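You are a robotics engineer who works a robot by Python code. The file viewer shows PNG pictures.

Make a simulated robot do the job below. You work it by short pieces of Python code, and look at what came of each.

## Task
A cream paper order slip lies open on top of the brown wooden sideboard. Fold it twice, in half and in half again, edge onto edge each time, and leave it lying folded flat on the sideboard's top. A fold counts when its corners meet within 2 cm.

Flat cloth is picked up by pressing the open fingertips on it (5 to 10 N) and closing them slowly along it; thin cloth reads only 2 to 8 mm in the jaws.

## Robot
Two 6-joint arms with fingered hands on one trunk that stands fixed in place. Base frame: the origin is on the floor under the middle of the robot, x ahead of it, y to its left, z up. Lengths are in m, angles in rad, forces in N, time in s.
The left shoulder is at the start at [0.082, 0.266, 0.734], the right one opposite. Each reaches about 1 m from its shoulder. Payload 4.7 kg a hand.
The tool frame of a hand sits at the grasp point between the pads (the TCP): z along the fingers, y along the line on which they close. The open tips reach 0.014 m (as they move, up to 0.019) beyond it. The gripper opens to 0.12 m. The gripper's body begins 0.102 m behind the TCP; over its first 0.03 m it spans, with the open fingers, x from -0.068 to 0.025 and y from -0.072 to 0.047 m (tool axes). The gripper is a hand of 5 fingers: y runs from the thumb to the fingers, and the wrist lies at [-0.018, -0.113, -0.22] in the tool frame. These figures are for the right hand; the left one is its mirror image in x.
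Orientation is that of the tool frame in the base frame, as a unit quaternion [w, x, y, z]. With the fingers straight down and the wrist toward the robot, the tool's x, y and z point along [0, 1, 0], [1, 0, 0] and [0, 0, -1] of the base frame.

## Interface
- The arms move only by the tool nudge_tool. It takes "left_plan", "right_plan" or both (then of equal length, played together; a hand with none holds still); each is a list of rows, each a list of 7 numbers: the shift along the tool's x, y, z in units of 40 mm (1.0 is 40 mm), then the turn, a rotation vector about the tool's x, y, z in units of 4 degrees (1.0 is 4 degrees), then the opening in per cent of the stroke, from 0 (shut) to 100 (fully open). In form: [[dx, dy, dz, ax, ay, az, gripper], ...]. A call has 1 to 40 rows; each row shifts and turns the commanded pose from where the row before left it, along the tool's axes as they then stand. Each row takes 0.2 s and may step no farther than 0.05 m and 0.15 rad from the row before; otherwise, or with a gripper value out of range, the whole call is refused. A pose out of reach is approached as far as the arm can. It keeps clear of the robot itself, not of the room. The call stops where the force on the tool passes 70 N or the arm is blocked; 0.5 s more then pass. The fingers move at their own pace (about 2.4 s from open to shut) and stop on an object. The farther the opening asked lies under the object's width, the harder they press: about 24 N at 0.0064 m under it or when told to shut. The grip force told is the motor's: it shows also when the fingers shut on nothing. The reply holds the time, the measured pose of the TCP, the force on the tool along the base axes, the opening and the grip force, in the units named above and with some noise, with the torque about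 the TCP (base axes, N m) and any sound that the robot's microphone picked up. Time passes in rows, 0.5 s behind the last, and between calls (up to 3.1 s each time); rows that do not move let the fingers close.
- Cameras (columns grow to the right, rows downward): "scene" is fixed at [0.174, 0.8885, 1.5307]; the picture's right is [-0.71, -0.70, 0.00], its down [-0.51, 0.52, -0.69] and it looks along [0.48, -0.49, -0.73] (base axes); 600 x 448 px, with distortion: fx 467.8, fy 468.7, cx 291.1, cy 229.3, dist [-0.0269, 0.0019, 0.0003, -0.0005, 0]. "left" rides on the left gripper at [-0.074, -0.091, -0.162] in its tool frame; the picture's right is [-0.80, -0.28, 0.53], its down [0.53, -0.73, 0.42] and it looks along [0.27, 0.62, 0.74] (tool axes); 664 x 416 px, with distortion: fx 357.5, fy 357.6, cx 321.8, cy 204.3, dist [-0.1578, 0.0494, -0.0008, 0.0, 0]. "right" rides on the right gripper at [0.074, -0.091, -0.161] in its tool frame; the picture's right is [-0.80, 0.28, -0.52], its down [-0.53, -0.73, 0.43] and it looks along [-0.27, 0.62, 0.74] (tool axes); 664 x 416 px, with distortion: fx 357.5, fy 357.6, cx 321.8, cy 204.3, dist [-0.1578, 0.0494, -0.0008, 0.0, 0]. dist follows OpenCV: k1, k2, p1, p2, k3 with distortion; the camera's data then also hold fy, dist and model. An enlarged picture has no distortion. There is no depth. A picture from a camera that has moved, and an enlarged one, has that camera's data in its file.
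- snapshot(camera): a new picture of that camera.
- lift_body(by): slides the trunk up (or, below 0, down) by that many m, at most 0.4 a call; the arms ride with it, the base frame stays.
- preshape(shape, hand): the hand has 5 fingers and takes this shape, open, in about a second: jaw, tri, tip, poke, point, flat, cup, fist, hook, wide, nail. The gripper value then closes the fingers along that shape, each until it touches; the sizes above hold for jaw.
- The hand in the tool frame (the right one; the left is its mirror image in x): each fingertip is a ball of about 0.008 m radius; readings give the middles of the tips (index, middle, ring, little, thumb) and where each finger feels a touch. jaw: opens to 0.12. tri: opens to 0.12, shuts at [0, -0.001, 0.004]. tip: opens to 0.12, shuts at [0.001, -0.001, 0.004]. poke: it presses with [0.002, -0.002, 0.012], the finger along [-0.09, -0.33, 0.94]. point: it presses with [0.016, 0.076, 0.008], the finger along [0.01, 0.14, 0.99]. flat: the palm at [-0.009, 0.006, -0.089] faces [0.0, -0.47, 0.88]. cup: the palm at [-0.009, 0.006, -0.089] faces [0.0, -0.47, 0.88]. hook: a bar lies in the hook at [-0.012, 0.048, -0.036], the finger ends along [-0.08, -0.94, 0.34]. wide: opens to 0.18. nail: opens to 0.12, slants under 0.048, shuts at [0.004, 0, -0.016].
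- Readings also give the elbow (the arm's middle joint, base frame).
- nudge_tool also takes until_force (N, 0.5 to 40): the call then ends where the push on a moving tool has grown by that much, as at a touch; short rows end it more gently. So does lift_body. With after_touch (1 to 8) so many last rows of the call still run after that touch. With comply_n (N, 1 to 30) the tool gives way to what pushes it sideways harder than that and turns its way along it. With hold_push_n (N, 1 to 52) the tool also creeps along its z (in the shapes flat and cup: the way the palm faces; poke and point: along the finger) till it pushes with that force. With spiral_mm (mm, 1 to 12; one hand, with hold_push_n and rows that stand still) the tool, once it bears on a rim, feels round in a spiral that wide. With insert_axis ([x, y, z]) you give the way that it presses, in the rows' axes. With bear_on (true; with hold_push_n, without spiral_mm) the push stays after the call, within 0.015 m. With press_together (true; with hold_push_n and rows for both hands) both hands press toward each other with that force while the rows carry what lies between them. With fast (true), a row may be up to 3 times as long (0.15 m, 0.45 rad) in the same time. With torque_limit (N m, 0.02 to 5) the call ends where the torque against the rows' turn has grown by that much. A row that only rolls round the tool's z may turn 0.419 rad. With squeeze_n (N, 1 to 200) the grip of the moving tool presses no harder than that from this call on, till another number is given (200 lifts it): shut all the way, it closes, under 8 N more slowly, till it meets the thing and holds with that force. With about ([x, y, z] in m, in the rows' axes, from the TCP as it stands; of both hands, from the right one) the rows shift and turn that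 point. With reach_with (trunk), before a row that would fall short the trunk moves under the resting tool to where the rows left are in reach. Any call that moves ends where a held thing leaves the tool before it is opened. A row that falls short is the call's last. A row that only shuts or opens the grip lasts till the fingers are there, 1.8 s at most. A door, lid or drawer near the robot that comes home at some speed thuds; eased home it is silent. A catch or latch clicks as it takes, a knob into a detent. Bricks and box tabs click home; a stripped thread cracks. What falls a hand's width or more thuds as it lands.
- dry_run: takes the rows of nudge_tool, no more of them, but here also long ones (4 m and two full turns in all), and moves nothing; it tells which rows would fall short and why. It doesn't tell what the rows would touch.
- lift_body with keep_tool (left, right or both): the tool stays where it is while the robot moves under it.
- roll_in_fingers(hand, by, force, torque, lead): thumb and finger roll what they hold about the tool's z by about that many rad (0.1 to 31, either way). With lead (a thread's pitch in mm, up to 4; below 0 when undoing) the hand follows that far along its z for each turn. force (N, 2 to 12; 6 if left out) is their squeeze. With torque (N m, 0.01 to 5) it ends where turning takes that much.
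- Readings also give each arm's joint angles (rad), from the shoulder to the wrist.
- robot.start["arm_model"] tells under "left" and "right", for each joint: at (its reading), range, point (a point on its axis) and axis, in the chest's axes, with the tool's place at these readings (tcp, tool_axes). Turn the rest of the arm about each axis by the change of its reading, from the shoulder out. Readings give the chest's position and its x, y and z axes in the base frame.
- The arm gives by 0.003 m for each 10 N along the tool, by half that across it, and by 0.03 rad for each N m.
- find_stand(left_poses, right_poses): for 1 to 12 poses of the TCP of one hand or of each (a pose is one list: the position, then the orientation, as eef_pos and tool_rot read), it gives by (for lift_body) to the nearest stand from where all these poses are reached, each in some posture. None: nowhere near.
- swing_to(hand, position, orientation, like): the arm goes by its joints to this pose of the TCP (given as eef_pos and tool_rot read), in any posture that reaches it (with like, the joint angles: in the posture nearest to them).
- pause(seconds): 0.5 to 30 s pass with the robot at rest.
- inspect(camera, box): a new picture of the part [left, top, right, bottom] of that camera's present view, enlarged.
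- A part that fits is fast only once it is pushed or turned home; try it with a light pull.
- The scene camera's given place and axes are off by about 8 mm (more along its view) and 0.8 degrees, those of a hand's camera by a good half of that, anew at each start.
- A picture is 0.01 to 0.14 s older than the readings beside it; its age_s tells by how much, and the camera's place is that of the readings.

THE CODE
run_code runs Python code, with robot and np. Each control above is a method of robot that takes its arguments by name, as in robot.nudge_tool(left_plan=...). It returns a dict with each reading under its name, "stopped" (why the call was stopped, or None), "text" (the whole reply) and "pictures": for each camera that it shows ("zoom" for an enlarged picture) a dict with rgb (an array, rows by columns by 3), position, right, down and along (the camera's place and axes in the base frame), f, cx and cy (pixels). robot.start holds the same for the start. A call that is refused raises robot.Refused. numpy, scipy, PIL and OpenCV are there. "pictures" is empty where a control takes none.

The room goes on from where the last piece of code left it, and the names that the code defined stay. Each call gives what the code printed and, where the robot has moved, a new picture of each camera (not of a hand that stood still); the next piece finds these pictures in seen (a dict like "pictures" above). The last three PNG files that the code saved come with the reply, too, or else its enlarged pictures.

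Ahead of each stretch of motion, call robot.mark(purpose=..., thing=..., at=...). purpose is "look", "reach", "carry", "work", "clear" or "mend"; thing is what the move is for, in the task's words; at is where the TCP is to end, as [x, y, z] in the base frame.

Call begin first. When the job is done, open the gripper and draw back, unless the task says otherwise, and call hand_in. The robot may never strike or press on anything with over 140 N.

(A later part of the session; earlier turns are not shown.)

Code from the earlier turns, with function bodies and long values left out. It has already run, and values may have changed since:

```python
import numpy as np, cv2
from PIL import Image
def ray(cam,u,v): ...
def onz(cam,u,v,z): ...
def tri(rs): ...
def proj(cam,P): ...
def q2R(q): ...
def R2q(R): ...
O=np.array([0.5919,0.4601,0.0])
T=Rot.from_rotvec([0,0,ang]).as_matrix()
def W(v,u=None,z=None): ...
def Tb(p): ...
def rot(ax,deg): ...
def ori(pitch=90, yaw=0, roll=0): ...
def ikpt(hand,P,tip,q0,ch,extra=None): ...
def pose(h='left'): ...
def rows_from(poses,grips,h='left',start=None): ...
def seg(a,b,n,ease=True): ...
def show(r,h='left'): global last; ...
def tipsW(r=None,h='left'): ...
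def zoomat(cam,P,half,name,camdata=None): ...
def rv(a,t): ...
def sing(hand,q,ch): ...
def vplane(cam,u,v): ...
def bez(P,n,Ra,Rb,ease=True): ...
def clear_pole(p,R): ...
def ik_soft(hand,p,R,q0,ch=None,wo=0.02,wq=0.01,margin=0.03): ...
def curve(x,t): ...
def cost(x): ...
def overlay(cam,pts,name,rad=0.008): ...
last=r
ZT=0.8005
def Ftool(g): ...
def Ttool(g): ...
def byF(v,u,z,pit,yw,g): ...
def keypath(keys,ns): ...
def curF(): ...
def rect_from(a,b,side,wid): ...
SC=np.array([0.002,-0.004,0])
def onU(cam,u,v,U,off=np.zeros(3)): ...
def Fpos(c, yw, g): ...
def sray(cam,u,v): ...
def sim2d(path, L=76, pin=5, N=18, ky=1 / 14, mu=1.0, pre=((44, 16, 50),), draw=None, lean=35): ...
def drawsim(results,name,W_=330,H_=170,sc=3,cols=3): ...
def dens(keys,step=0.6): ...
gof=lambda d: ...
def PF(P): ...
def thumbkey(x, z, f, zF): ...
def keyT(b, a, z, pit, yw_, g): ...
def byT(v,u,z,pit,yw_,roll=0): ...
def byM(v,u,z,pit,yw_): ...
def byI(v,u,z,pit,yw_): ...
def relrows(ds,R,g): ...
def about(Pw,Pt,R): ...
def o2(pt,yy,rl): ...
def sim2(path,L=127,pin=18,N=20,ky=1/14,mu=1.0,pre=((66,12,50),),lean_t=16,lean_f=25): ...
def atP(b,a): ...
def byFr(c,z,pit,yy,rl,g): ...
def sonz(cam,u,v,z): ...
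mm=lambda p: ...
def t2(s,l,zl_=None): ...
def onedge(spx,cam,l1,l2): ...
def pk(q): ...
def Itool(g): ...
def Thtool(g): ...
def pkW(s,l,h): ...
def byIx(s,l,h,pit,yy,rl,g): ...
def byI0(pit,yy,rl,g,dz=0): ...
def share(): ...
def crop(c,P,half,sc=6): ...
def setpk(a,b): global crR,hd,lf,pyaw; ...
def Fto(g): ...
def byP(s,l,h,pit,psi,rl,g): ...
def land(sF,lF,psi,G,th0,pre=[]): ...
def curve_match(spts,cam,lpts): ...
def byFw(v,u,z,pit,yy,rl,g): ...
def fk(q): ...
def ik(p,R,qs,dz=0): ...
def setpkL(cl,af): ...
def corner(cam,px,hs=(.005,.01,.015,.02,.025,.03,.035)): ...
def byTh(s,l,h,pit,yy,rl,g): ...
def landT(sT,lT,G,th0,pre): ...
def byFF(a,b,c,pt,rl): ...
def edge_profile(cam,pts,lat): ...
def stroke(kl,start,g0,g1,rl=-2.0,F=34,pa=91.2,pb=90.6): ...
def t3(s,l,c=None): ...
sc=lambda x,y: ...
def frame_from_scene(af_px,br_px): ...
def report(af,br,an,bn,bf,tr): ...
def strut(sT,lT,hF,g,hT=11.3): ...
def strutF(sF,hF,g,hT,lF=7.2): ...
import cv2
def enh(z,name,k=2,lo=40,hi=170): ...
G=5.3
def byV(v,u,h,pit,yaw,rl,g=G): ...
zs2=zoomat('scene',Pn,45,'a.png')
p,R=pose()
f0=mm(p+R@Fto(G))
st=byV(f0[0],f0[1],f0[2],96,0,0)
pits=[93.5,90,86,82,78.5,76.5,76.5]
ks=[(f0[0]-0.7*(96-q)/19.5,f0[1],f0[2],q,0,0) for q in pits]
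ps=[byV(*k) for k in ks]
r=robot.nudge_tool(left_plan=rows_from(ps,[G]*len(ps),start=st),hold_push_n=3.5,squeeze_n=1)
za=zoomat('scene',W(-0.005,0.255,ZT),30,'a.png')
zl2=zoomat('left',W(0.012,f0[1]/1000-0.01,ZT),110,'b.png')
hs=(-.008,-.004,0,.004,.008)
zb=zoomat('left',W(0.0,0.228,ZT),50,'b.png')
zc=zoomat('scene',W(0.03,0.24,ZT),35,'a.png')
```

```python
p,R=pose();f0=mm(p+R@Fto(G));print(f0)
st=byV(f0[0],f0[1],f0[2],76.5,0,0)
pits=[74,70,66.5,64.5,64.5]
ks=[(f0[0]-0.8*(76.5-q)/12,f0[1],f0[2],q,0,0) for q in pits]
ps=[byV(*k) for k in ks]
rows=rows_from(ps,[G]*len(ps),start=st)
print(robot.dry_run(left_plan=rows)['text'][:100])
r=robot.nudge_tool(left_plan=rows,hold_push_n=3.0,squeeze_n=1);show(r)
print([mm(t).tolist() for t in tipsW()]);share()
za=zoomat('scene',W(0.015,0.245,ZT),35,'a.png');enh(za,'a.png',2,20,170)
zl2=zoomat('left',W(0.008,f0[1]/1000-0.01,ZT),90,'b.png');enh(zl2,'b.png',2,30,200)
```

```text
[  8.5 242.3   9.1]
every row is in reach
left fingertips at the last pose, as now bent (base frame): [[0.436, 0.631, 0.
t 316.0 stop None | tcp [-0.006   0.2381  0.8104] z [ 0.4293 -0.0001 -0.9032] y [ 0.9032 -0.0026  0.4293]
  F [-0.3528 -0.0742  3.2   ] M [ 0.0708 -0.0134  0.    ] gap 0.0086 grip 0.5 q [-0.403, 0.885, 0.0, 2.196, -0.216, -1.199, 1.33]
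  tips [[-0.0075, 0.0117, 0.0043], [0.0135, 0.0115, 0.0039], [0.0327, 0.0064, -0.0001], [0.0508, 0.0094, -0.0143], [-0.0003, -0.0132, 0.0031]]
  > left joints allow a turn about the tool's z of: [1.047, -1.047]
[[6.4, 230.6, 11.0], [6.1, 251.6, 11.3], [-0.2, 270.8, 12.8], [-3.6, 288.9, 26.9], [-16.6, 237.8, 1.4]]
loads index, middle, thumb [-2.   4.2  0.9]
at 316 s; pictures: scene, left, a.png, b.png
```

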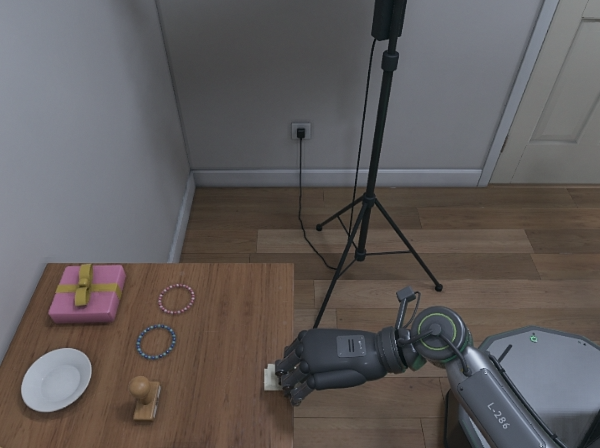

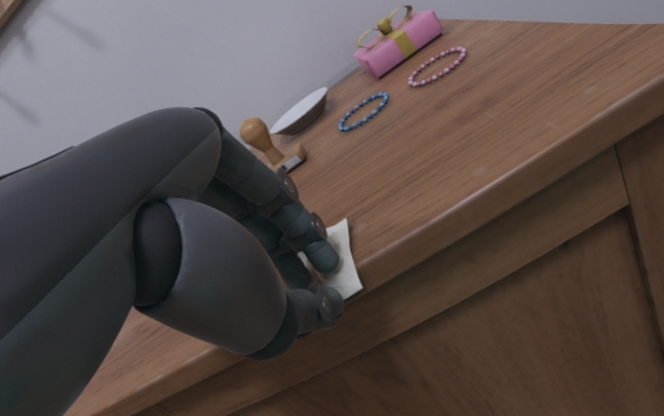

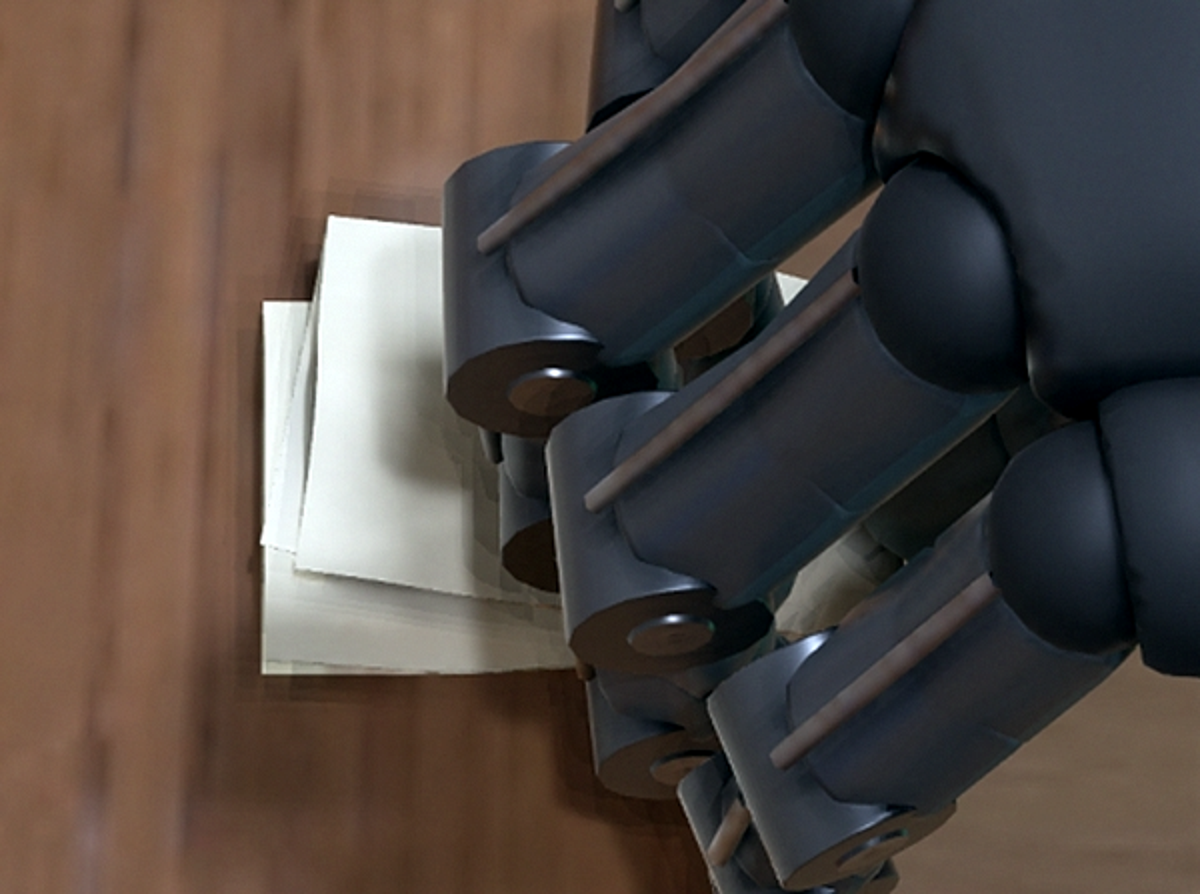

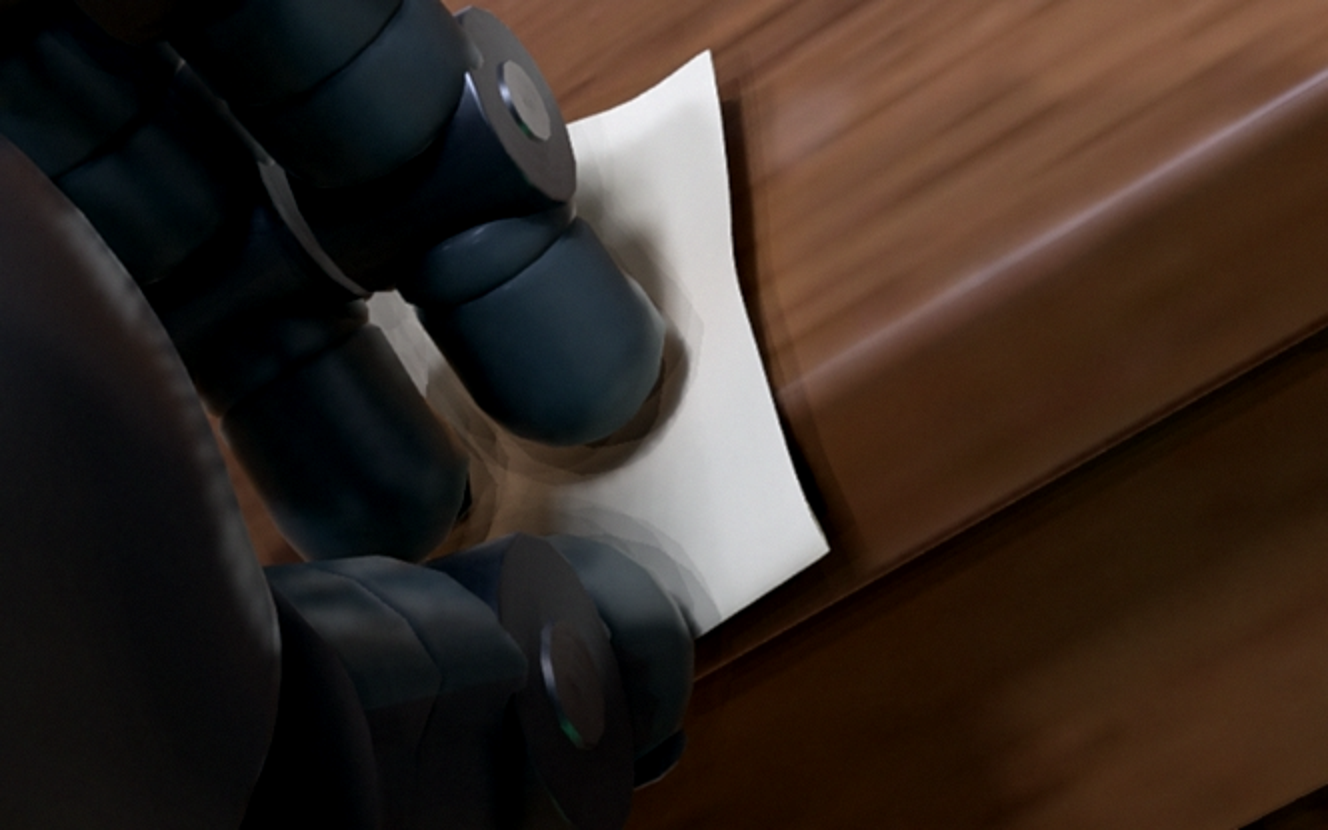

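```python
for px in [(415,275),(403,250),(390,205),(378,165),(369,135),(363,80),(355,25)]:
    print(px,[mm(onz(zl2,*px,ZT+h)).tolist() for h in hs])
print('nose mid',[mm(onz(zl2,349,318,ZT+h)).tolist() for h in hs])
P,e=tri([sray(za,165,108),ray(zl2,355,25)]);print('top closed corner',mm(P),e)
print('bottom',mm(sonz(za,131,151,ZT+.001)),mm(sonz(za,131,337,ZT+.0005)))
print('An',[mm(sonz(za,149,284,ZT+h)).tolist() for h in (.004,.008,.012)],'Bn',[mm(sonz(za,130,271,ZT+h)).tolist() for h in (.004,.008,.012)])
print(last['text'])
```

```text
(415, 275) [[-8.3, 223.5, -8.0], [-13.1, 221.6, -4.0], [-17.9, 219.7, 0.0], [-22.7, 217.8, 4.0], [-27.5, 215.9, 8.0]]
(403, 250) [[-1.6, 224.8, -8.0], [-6.6, 222.9, -4.0], [-11.6, 220.9, 0.0], [-16.7, 219.0, 4.0], [-21.7, 217.0, 8.0]]
(390, 205) [[10.3, 225.7, -8.0], [4.9, 223.7, -4.0], [-0.5, 221.8, 0.0], [-5.9, 219.8, 4.0], [-11.3, 217.8, 8.0]]
(378, 165) [[22.1, 226.7, -8.0], [16.3, 224.7, -4.0], [10.5, 222.7, 0.0], [4.8, 220.7, 4.0], [-1.0, 218.7, 8.0]]
(369, 135) [[31.7, 227.5, -8.0], [25.7, 225.5, -4.0], [19.6, 223.4, 0.0], [13.5, 221.4, 4.0], [7.4, 219.4, 8.0]]
(363, 80) [[49.4, 226.9, -8.0], [42.7, 224.9, -4.0], [36.1, 222.8, 0.0], [29.4, 220.8, 4.0], [22.8, 218.8, 8.0]]
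(355, 25) [[70.0, 226.6, -8.0], [62.7, 224.6, -4.0], [55.3, 222.6, 0.0], [48.0, 220.6, 4.0], [40.7, 218.6, 8.0]]
nose mid [[-9.5, 236.1, -8.0], [-14.2, 233.8, -4.0], [-19.0, 231.5, 0.0], [-23.8, 229.2, 4.0], [-28.5, 226.9, 8.0]]
top closed corner [ 43.9 219.4   6.3] [np.float64(9.704825065298625e-05), np.float64(9.704825065314181e-05)]
bottom [ 50.6 225.7   1. ] [ 48.9 263.3   0.5]
An [[45.7, 254.4, 4.0], [45.5, 256.3, 8.0], [45.3, 258.2, 12.0]] Bn [[49.5, 251.8, 4.0], [49.2, 253.7, 8.0], [48.9, 255.6, 12.0]]
t: 316.0
left_eef_pos: [0.4209, 0.6259, 0.8104]
left_tool_rot: [0.085, 0.379, 0.899, 0.203]
left_ft_force: [-0.2, -0.3, 3.2]
left_ft_torque: [0.06, 0.04, 0.0]
left_finger_gap: 0.0086
left_grasp_force: 0.5
left_shape: jaw
left_fingertips: [[-0.0075, 0.0117, 0.0043], [0.0135, 0.0115, 0.0039], [0.0327, 0.0064, -0.0001], [0.0508, 0.0094, -0.0143], [-0.0003, -0.0132, 0.0031]]
left_joint angles: [-0.403, 0.885, 0.0, 2.196, -0.216, -1.199, 1.33]
left_elbow: [-0.0498, 0.5925, 0.9741]
right_eef_pos: [0.493, -0.2841, 1.2273]
right_tool_rot: [0.014, 0.471, 0.882, 0.023]
right_ft_force: [0.2, -0.2, -0.3]
right_ft_torque: [-0.05, 0.02, -0.02]
right_finger_gap: 0.1198
right_grasp_force: 0.0
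right_shape: jaw
right_fingertips: [[0.0067, 0.0684, 0.0038], [-0.0127, 0.0682, 0.0058], [-0.0327, 0.0692, 0.0001], [-0.0506, 0.0664, -0.0217], [-0.0001, -0.0694, 0.003]]
right_joint angles: [1.023, 1.038, 0.0, 2.283, 1.588, -1.899, 0.656]
right_elbow: [0.3753, -0.5755, 1.1905]
left joints allow a turn about the tool's z of: [1.047, -1.047]
trunk travel left (down, up): [-0.704, 0.236]
chest position: [0.0029, 0.0001, 1.2272]
chest axes: [[1.0, -0.0001, -0.0022], [0.0001, 1.0, -0.0001], [0.0022, 0.0001, 1.0]]
at 316 s; pictures: none, as the robot has not moved
```

```python
p,R=pose();f0=mm(p+R@Fto(G));print(f0)
st=byV(f0[0],f0[1],f0[2],64.5,0,0)
dv=f0[0]-6.3
seq=[(7.5,64.5,0),(9,65,0),(11.5,70,-.3),(14.9,76.5,-.8),(18.3,82,-1),(21.5,89,-1.1),(26,95,-1.2),(33,96,-1.2),(41,96,-1.2),(47,96,-1.2),(50,96,-1.2)]
ps=[byV(v+dv,f0[1],f0[2]+dh,q,0,0) for v,q,dh in seq]
robot.mark(purpose='work',thing='order slip: iron it back onto the sideboard',at=[float(x) for x in ps[-1][0]])
r=robot.nudge_tool(left_plan=rows_from(ps,[G]*len(ps),start=st),hold_push_n=2.5,squeeze_n=1);show(r)
print([mm(t).tolist() for t in tipsW()]);share()
zb=zoomat('left',W(0.05,f0[1]/1000-0.01,ZT),100,'c.png')
zc=zoomat('scene',W(0.04,0.245,ZT),35,'s.png')
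p,R=pose();f1=mm(p+R@Fto(G))
a=[byV(f1[0]-d,f1[1],f1[2]+h,96,0,0) for d,h in ((0.5,4),(1.5,11),(2,22))]
insp=(W(0.036,0.2035,0.905),o2(95,2,0))
ps=a+seg(a[-1],insp,7);gs=[G]*3+list(np.linspace(G,90,8))[1:]
robot.mark(purpose='clear',thing='order slip',at=[float(x) for x in insp[0]])
r=robot.nudge_tool(left_plan=rows_from(ps,gs,start=byV(*f1,96,0,0)),squeeze_n=10);show(r)
Pc=W(0.056,0.243,ZT+.006)
zs=zoomat('scene',Pc,36,'zs.png');zl=zoomat('left',Pc,90,'zl.png');enh(zs,'a.png');enh(zl,'b.png')
```

```text
[  6.2 241.1  10.2]
t 318.5 stop stopped in row 10 (left hand): the held thing left the tool; the commanded pose is now the measured one | tcp [0.0269 0.2391 0.8166] z [-0.0991  0.0038 -0.9951] y [ 0.9951  0.0017 -0.0991]
  F [ 1.2055 -0.3416  5.    ] M [ 0.0011 -0.1131 -0.01  ] gap 0.0068 grip 0.1 q [-0.204, 1.211, 0.0, 1.963, 0.668, -1.281, 1.171]
  tips [[-0.0072, 0.0122, 0.0048], [0.0128, 0.0133, 0.0054], [0.0325, 0.0118, 0.0008], [0.0513, 0.0142, -0.0137], [-0.0003, -0.0132, 0.0031]]
  > left joints allow a turn about the tool's z of: [2.443, -0.698]
  > stopped in row 10 (left hand): the held thing left the tool; the commanded pose is now the measured one
[[38.6, 232.0, 10.1], [39.6, 252.0, 9.5], [38.5, 271.7, 14.3], [42.3, 290.4, 28.5], [13.5, 238.8, 14.3]]
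loads index, middle, thumb [ 3.9  2.6 -1.5]
t 321.1 stop None | tcp [0.034  0.2038 0.9022] z [-0.0842 -0.0022 -0.9964] y [ 0.9958  0.0346 -0.0842]
  F [-0.7113  0.4172 -0.3   ] M [-0.0213  0.0069  0.    ] gap 0.0553 grip 0.2 q [-0.077, 1.34, 0.0, 2.047, 0.796, -1.436, 1.278]
  tips [[-0.007, 0.0377, 0.0057], [0.0132, 0.0378, 0.0047], [0.0333, 0.0388, 0.0007], [0.0509, 0.0419, -0.014], [0.0003, -0.0389, 0.004]]
  > left joints allow a turn about the tool's z of: [2.443, -0.524]
at 322 s; pictures: scene, left, zl.png, a.png, b.png
```

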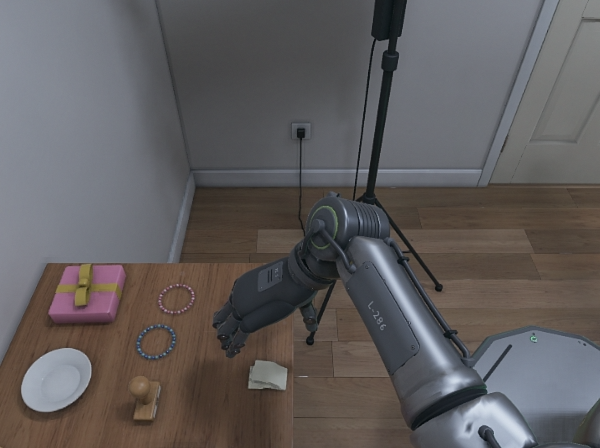

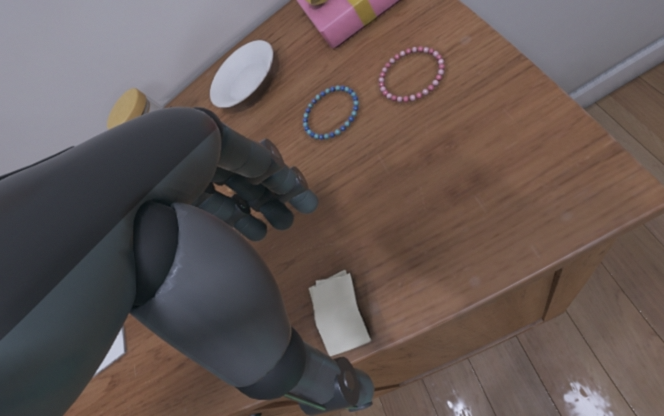

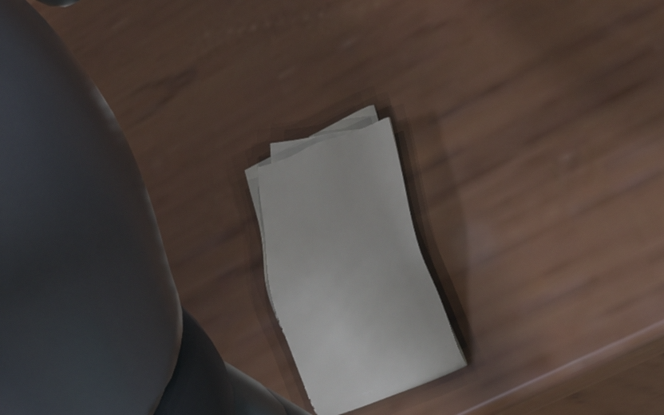

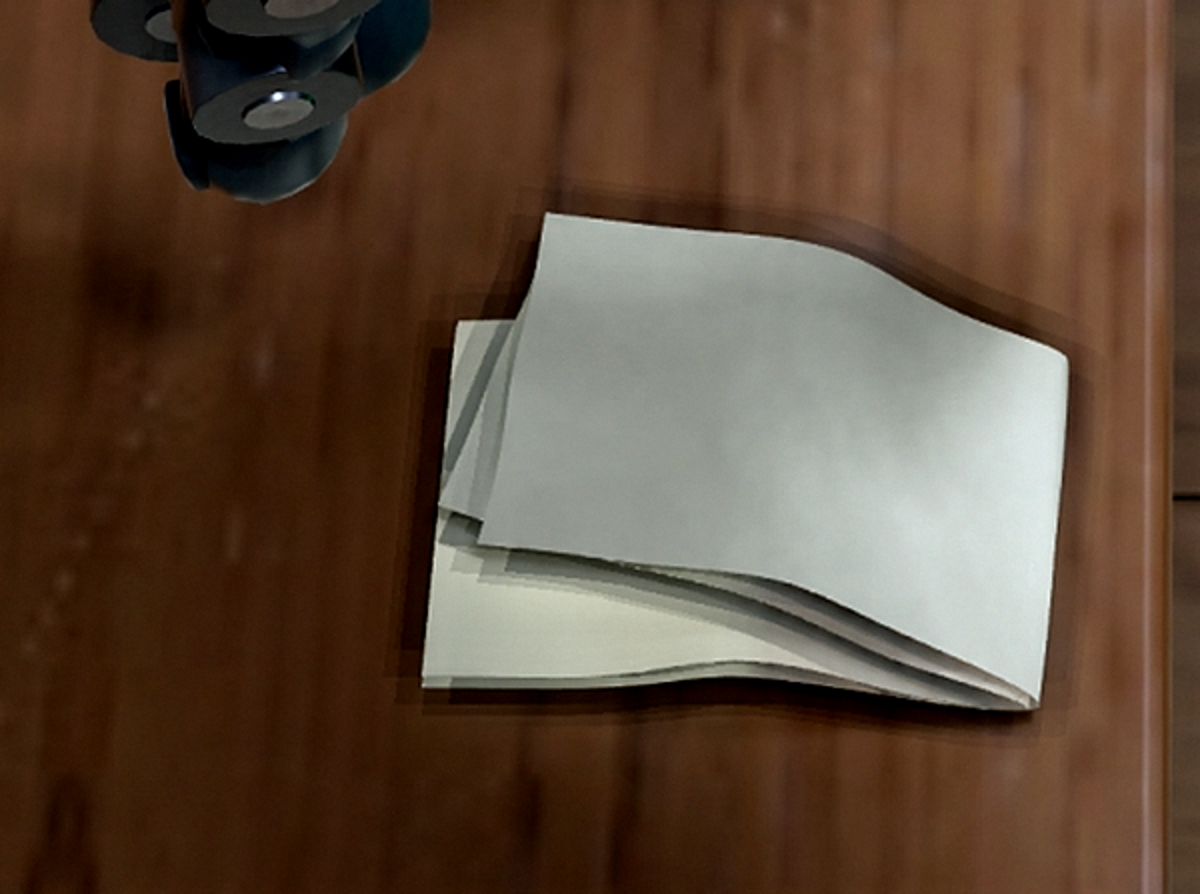

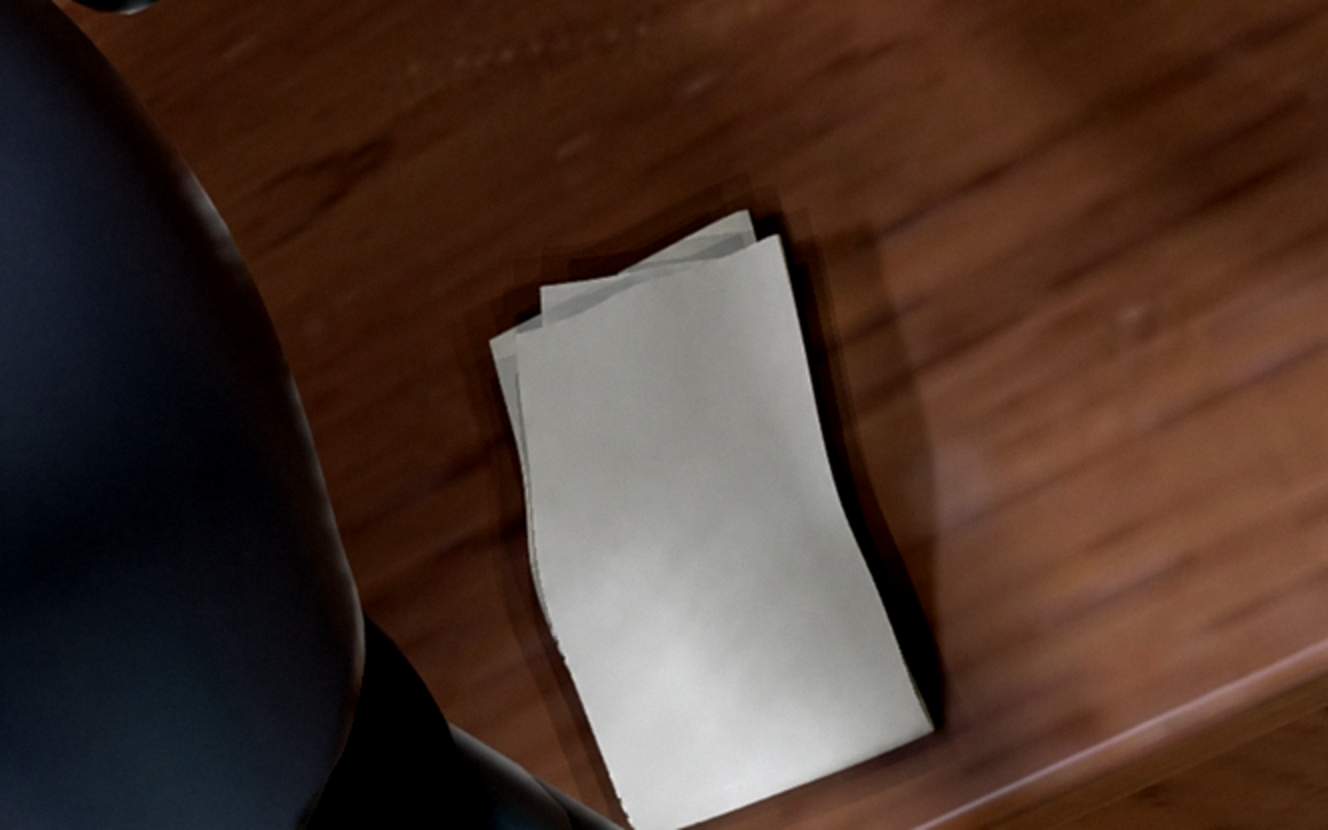

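```python
report((211,343.5),(228.5,160),((239,272.5),(258.5,166.5)),((218.5,252.5),(270.5,143.5)),((211.5,338.5),(244.5,170.5)),((273,106),(390,117.5)))
print('check bottom corner',t3((228.5,160),(374.5,105)),'nose',t3((534,180),(467,365)))
cl=[(467,365),(452,328),(435,285),(422,255),(412,220),(402,170),(390,117.5)]
print(curve_match([(533,180),(510,169),(485,159),(460,146),(430,129),(400,120),(360,115),(320,111),(275,106)],zl,cl))
op=[(325,440),(314,413),(300,375),(283,330),(272,298),(265,265),(262,220),(258.5,166.5)]
print(curve_match([(516,350),(490,337),(460,322),(430,306),(400,292),(370,286),(330,284),(290,278),(241,272.5)],zl,op))
```

```text
yaw -1.3 corner [ 12.3 223.2]
{'An': array([55.7, 31.6, 16.2]), 'Bn': array([60. , 27.3, 15.3]), 'Bf': array([60.8, 40.7,  6.2]), 'Af': array([62. , 38.8,  0.5])} topR [51.8 -4.  16.1]
{'AnBn': 6.1, 'AnBf': 14.5, 'AnAf': 18.4, 'BnBf': 16.2, 'BnAf': 18.8, 'BfAf': 6.1} folded corners 18.7
check bottom corner (array([60.8,  2.6,  5.4]), array([0.7, 0.7])) nose (array([-1. ,  3.4,  2.4]), array([0.4, 0.4]))
[[-0.4, 3.4, 2.5, np.float64(0.3)], [4.2, 2.7, 5.5, np.float64(0.0)], [9.3, 1.9, 8.1, np.float64(0.1)], [14.4, 1.0, 11.5, np.float64(0.1)], [20.4, -0.3, 16.0, np.float64(0.0)], [26.4, -1.2, 17.5, np.float64(0.0)], [34.5, -2.2, 17.2, np.float64(0.1)], [42.8, -3.1, 16.8, np.float64(0.1)], [52.0, -4.2, 16.3, np.float64(3.7)]]
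[[1.6, 40.6, 5.3, np.float64(0.3)], [6.8, 39.6, 8.6, np.float64(0.2)], [12.6, 38.5, 12.2, np.float64(0.3)], [18.4, 37.1, 16.0, np.float64(0.0)], [24.3, 35.8, 19.1, np.float64(0.3)], [30.1, 35.2, 19.8, np.float64(0.3)], [38.0, 34.4, 18.5, np.float64(0.1)], [45.9, 32.9, 17.6, np.float64(0.3)], [55.8, 31.5, 16.4, np.float64(2.7)]]
at 322 s; pictures: none, as the robot has not moved
```

```python
from scipy.ndimage import map_coordinates,gaussian_filter
def rect(c,Vs,Us,off=np.zeros(3),h=0.0):
    VV,UU=np.meshgrid(Vs,Us)
    P=O+np.stack([VV/1000,UU/1000,np.full_like(VV,ZT+h/1000)],-1)@T.T-T@off
    d=P-np.array(c['position']);z=d@np.array(c['along'])
    u=c['cx']+c['f']*(d@np.array(c['right']))/z;v=c['cy']+c['f']*(d@np.array(c['down']))/z
    H,Wd=c['rgb'].shape[:2];ok=(u>1)&(u<Wd-2)&(v>1)&(v<H-2)
    return np.stack([map_coordinates(c['rgb'][...,k].astype(float),[v,u],order=1) for k in range(3)],-1),ok
def avgzoom(cam,P,half,n=3):
    zz=[zoomat(cam,P,half,'s.png') for _ in range(1)]
    return zz[0]
Pq=W(0.06,0.225,ZT)
wS=avgzoom('scene',Pq,60);wL=avgzoom('left',Pq,140)
Vs=np.arange(-5,135,0.2);Us=np.arange(165,295,0.2)
RS,okS=rect(wS,Vs,Us,SC);RL,okL=rect(wL,Vs,Us)
def norm(a,ok):
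    g=np.log(a.mean(-1)+5);g=g-gaussian_filter(g,25);return np.clip(128+900*g,0,255)*ok
Image.fromarray(np.hstack([norm(RS,okS),norm(RL,okL)]).astype(np.uint8)).save('a.png')
Image.fromarray(np.clip(np.hstack([RS,RL])*1.6,0,255).astype(np.uint8)).save('b.png')
```

```text
at 322 s; pictures: s.png, a.png, b.png
```

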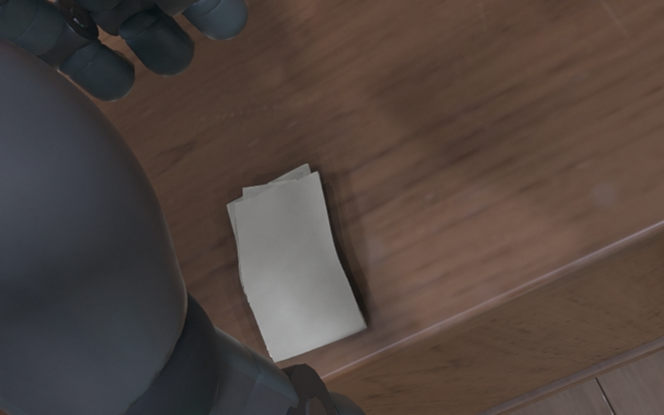

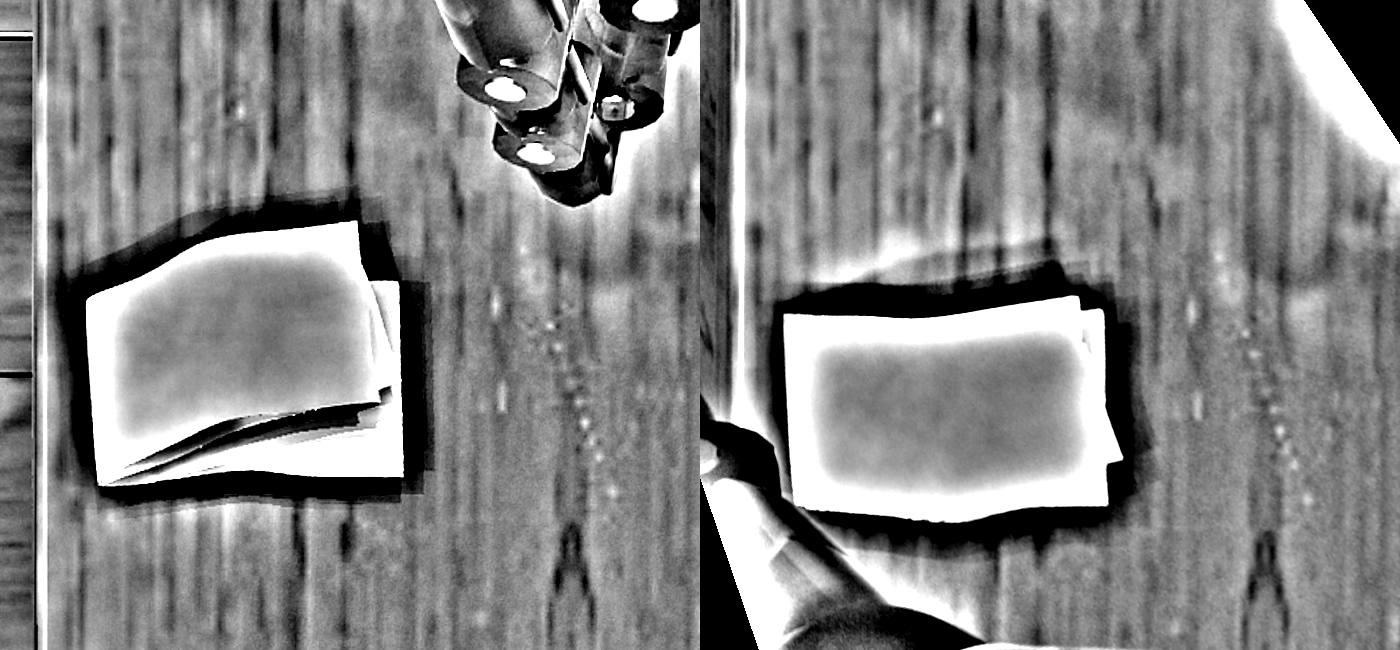

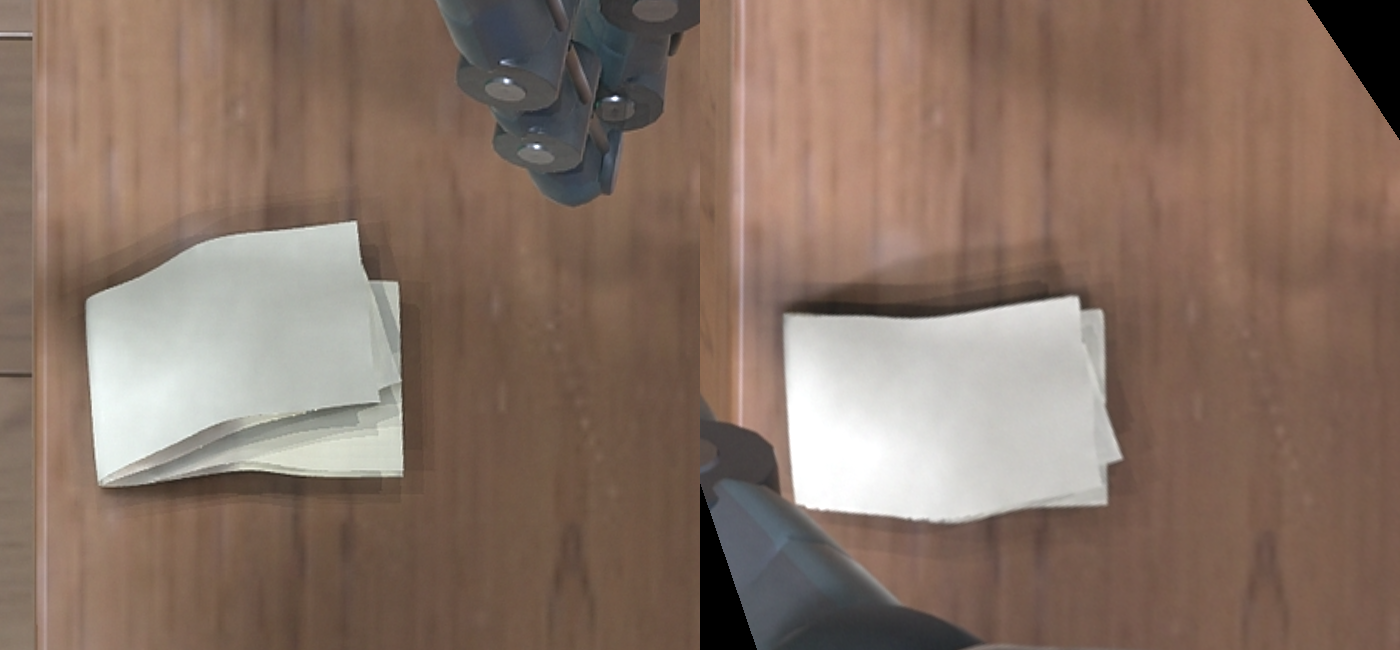

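```python
from scipy.signal import fftconvolve
def hp(a):
    g=np.log(a.mean(-1)+5);return gaussian_filter(g,1.5)-gaussian_filter(g,12)
def offs(RS,RL,boxes):
    A=hp(RS);B=hp(RL);out=[]
    for (x0,y0,x1,y1) in boxes:
        res=cv2.matchTemplate(B[y0-25:y1+25,x0-25:x1+25].astype(np.float32),A[y0:y1,x0:x1].astype(np.float32),cv2.TM_CCOEFF_NORMED)
        j,i=np.unravel_index(res.argmax(),res.shape);out.append(((i-25)*0.2,(j-25)*0.2,round(float(res.max()),2)))
    return out
print(offs(RS,RL,[(470,260,640,460),(520,470,640,600),(180,40,380,160),(70,40,200,160)]))
LC=np.array([0.0008,-0.0014,0])
def t4(s,l):
    o,d=ray(zl,*l);P,e=tri([sray(zs,*s),(o+T@LC,d)]);return pk(mm(P)),round(float(e[0])*1000,1)
C={k:t4(*v) for k,v in dict(An=((239,272.5),(258.5,166.5)),Bn=((218.5,252.5),(270.5,143.5)),Bf=((211.5,338.5),(244.5,170.5)),tR=((273,106),(390,117.5)),bR=((228.5,160),(374.5,105)),nose=((534,180),(467,365))).items()}
print(C)
zz=zoomat('left',pkW(58,33,8),30,'a.png');enh(zz,'a.png',2,40,190)
zy=zoomat('scene',pkW(55,30,8),17,'b.png');enh(zy,'b.png',2,30,190)
```

```text
[(np.float64(-0.8), np.float64(1.6), 0.93), (np.float64(-1.2000000000000002), np.float64(1.6), 0.96), (np.float64(-0.6000000000000001), np.float64(1.2000000000000002), 0.97), (np.float64(-0.4), np.float64(1.0), 0.98)]
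{'An': (array([56.4, 30.9, 15.2]), 0.1), 'Bn': (array([60.7, 26.5, 14.3]), 0.1), 'Bf': (array([61.5, 40. ,  5.2]), 0.1), 'tR': (array([52.5, -4.8, 15. ]), 0.0), 'bR': (array([61.6,  1.8,  4.3]), 0.1), 'nose': (array([-0.5,  2.7,  1.1]), 0.1)}
at 322 s; pictures: a.png, b.png
```

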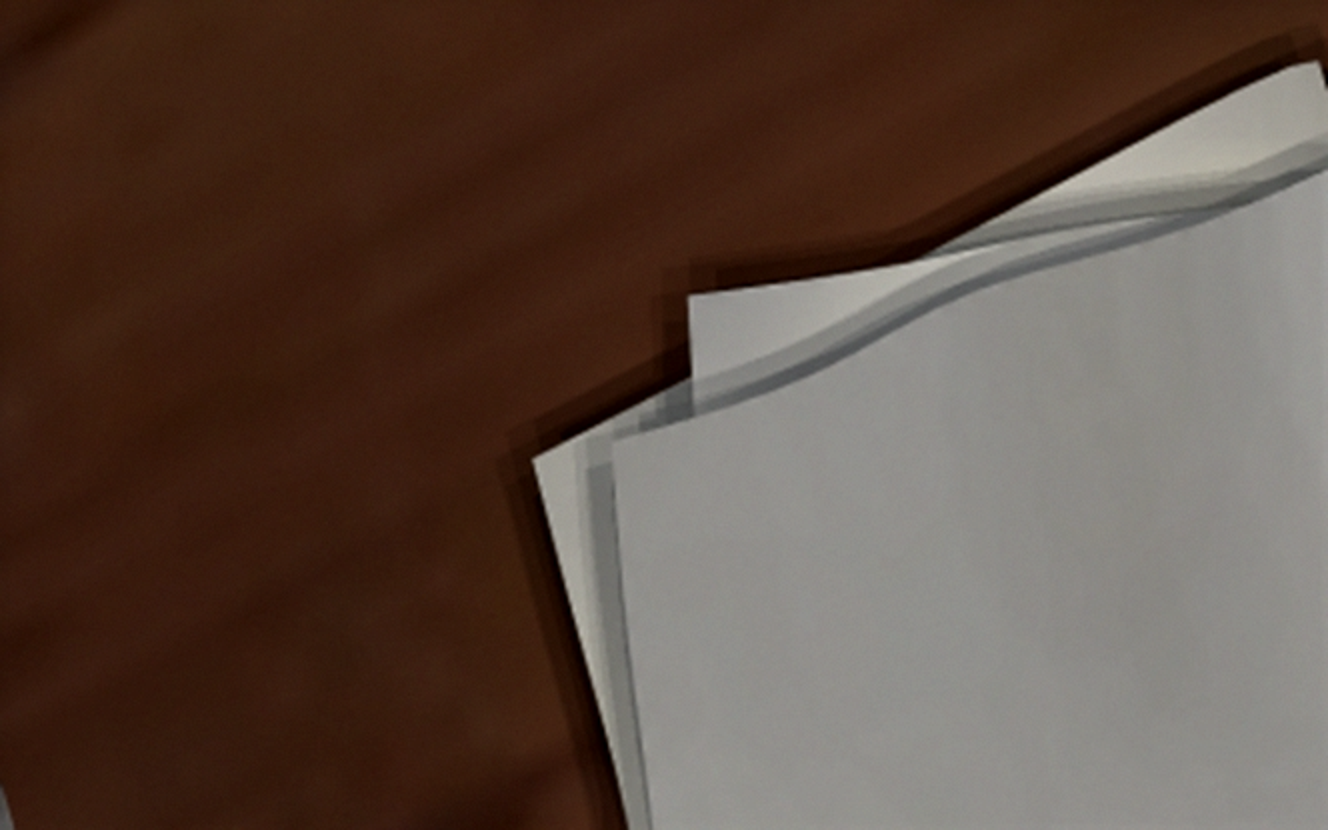

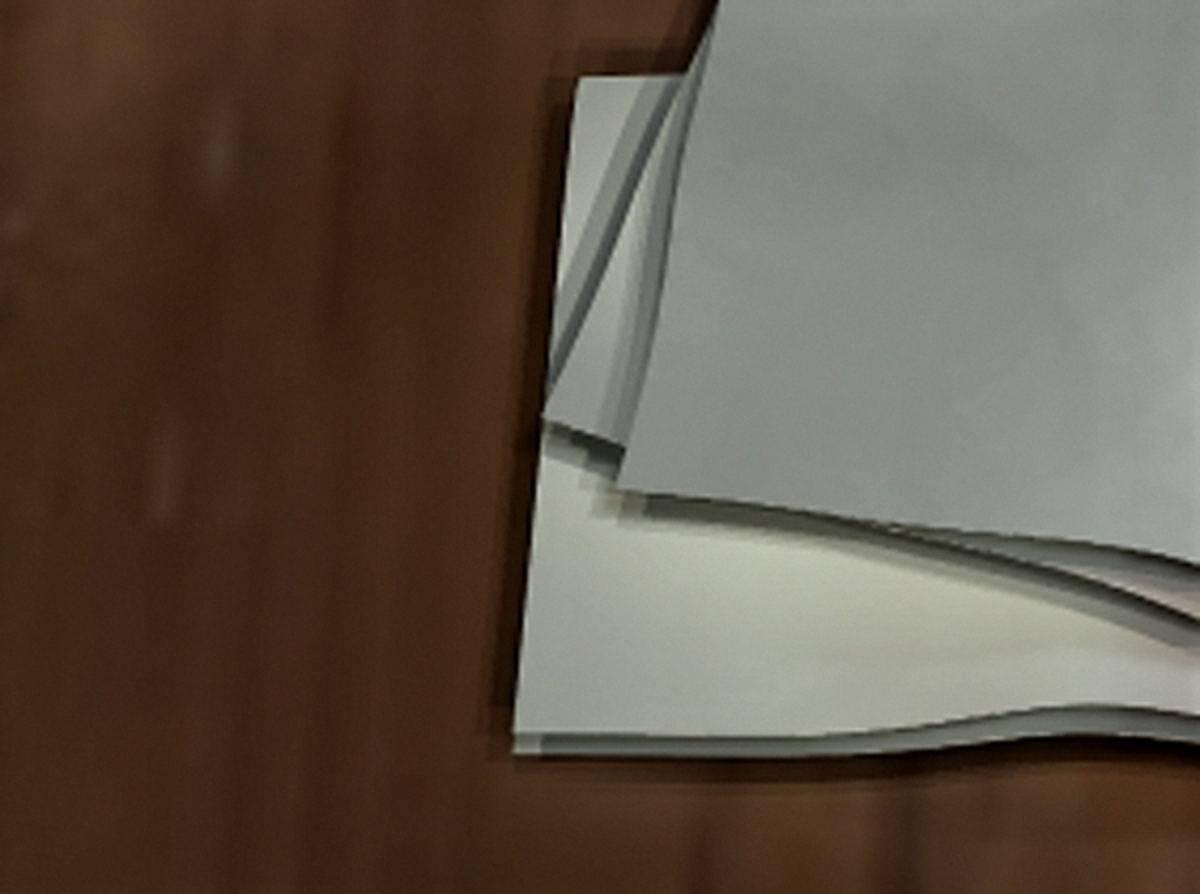

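```python
G=10;PS=-10;PT=107.5
a=byP(45.5,15.5,33,PT,PS,0,G)
p0=pose()
ps=seg(p0,a,11);gs=list(np.linspace(90,G,10))[1:]+[G,G]
rows=rows_from(ps,gs)
print(robot.dry_run(left_plan=rows)['text'][:60])
for (p,R),g in list(zip(ps,gs))[5:]: print(pk(mm(p+R@Fto(g))),pk(mm(p+R@Thtool(g))))
robot.mark(purpose='reach',thing='order slip: far end of the top half',at=[float(x) for x in byP(49,16,10,PT,PS,0,G)[0]])
r=robot.nudge_tool(left_plan=rows,squeeze_n=10);show(r)
tw=[pk(mm(t)) for t in tipsW()];print([t.tolist() for t in tw])
ks=[(45.7,15.5,27),(46.3,15.7,22),(47.5,16,17),(48.7,16.3,13),(49.3,16.5,10.5),(49.5,16.5,8.5),(49.5,16.5,6.5),(49.5,16.5,5)]
ps=[byP(*k,PT,PS,0,G) for k in ks]
r=robot.nudge_tool(left_plan=rows_from(ps,[G]*len(ps),start=a),until_force=4,squeeze_n=1);show(r)
print([pk(mm(t)).tolist() for t in tipsW()]);share()
zs2=zoomat('scene',pkW(25,25,5),36,'a.png');zl2=zoomat('left',pkW(25,12,5),100,'b.png');enh(zs2,'a.png',2,20,170);enh(zl2,'b.png',2,30,200)
```

```text
every row is in reach
left fingertips at the last pose, as n
[56.8  0.8 57.4] [-3.2  2.  71.2]
[52.6  4.3 51.3] [ 3.3  6.  64.1]
[48.4  7.9 45.9] [ 9.8  9.5 57.2]
[44.2 11.4 41.4] [16.  12.3 50.6]
[45.  13.7 36.6] [16.9 15.3 46.2]
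[45.5 15.5 33. ] [17.6 17.4 43. ]
t 324.5 stop None | tcp [0.0461 0.2367 0.8425] z [-0.2974  0.0594 -0.9529] y [ 0.9343 -0.1876 -0.3032]
  F [1.0599 0.0812 0.    ] M [-0.0069 -0.0213  0.01  ] gap 0.0127 grip 0.0 q [-0.068, 1.274, 0.0, 1.765, 1.033, -1.312, 0.771]
  tips [[-0.0068, 0.0131, 0.005], [0.0129, 0.0142, 0.0048], [0.0328, 0.0153, 0.0001], [0.051, 0.0185, -0.0141], [0.0001, -0.0133, 0.0035]]
  > left joints allow a turn about the tool's z of: [1.92, -0.698]
[[43.1, 5.7, 33.3], [47.6, 24.9, 33.1], [53.5, 44.0, 37.3], [63.9, 60.7, 49.8], [19.9, 16.7, 42.7]]
t 326.9 stop stopped in row 8 (left hand): the force on the tool changed by as much as was asked; the commanded pose now lies on the row's line, as far along as the tool got | tcp [0.0497 0.2375 0.8178] z [-0.2932  0.0591 -0.9542] y [ 0.935  -0.1904 -0.2991]
  F [-0.7001 -0.7141  1.9   ] M [-0.0354  0.0067  0.    ] gap 0.0119 grip 0.0 q [-0.056, 1.213, 0.0, 1.723, 0.983, -1.309, 0.731]
  tips [[-0.0068, 0.0131, 0.005], [0.0129, 0.0142, 0.0048], [0.0328, 0.0153, 0.0001], [0.051, 0.0185, -0.0141], [-0.0004, -0.0155, 0.0035]]
  > left joints allow a turn about the tool's z of: [1.92, -0.873]
  > stopped in row 8 (left hand): the force on the tool changed by as much as was asked; the commanded pose now lies on the row's line, as far along as the tool got
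[[46.6, 6.5, 8.6], [51.2, 25.7, 8.5], [57.2, 44.9, 12.6], [67.6, 61.4, 25.2], [21.4, 17.6, 18.6]]
loads index, middle, thumb [ 2.2 -0.8  0.5]
at 327 s; pictures: scene, left, a.png, b.png
```

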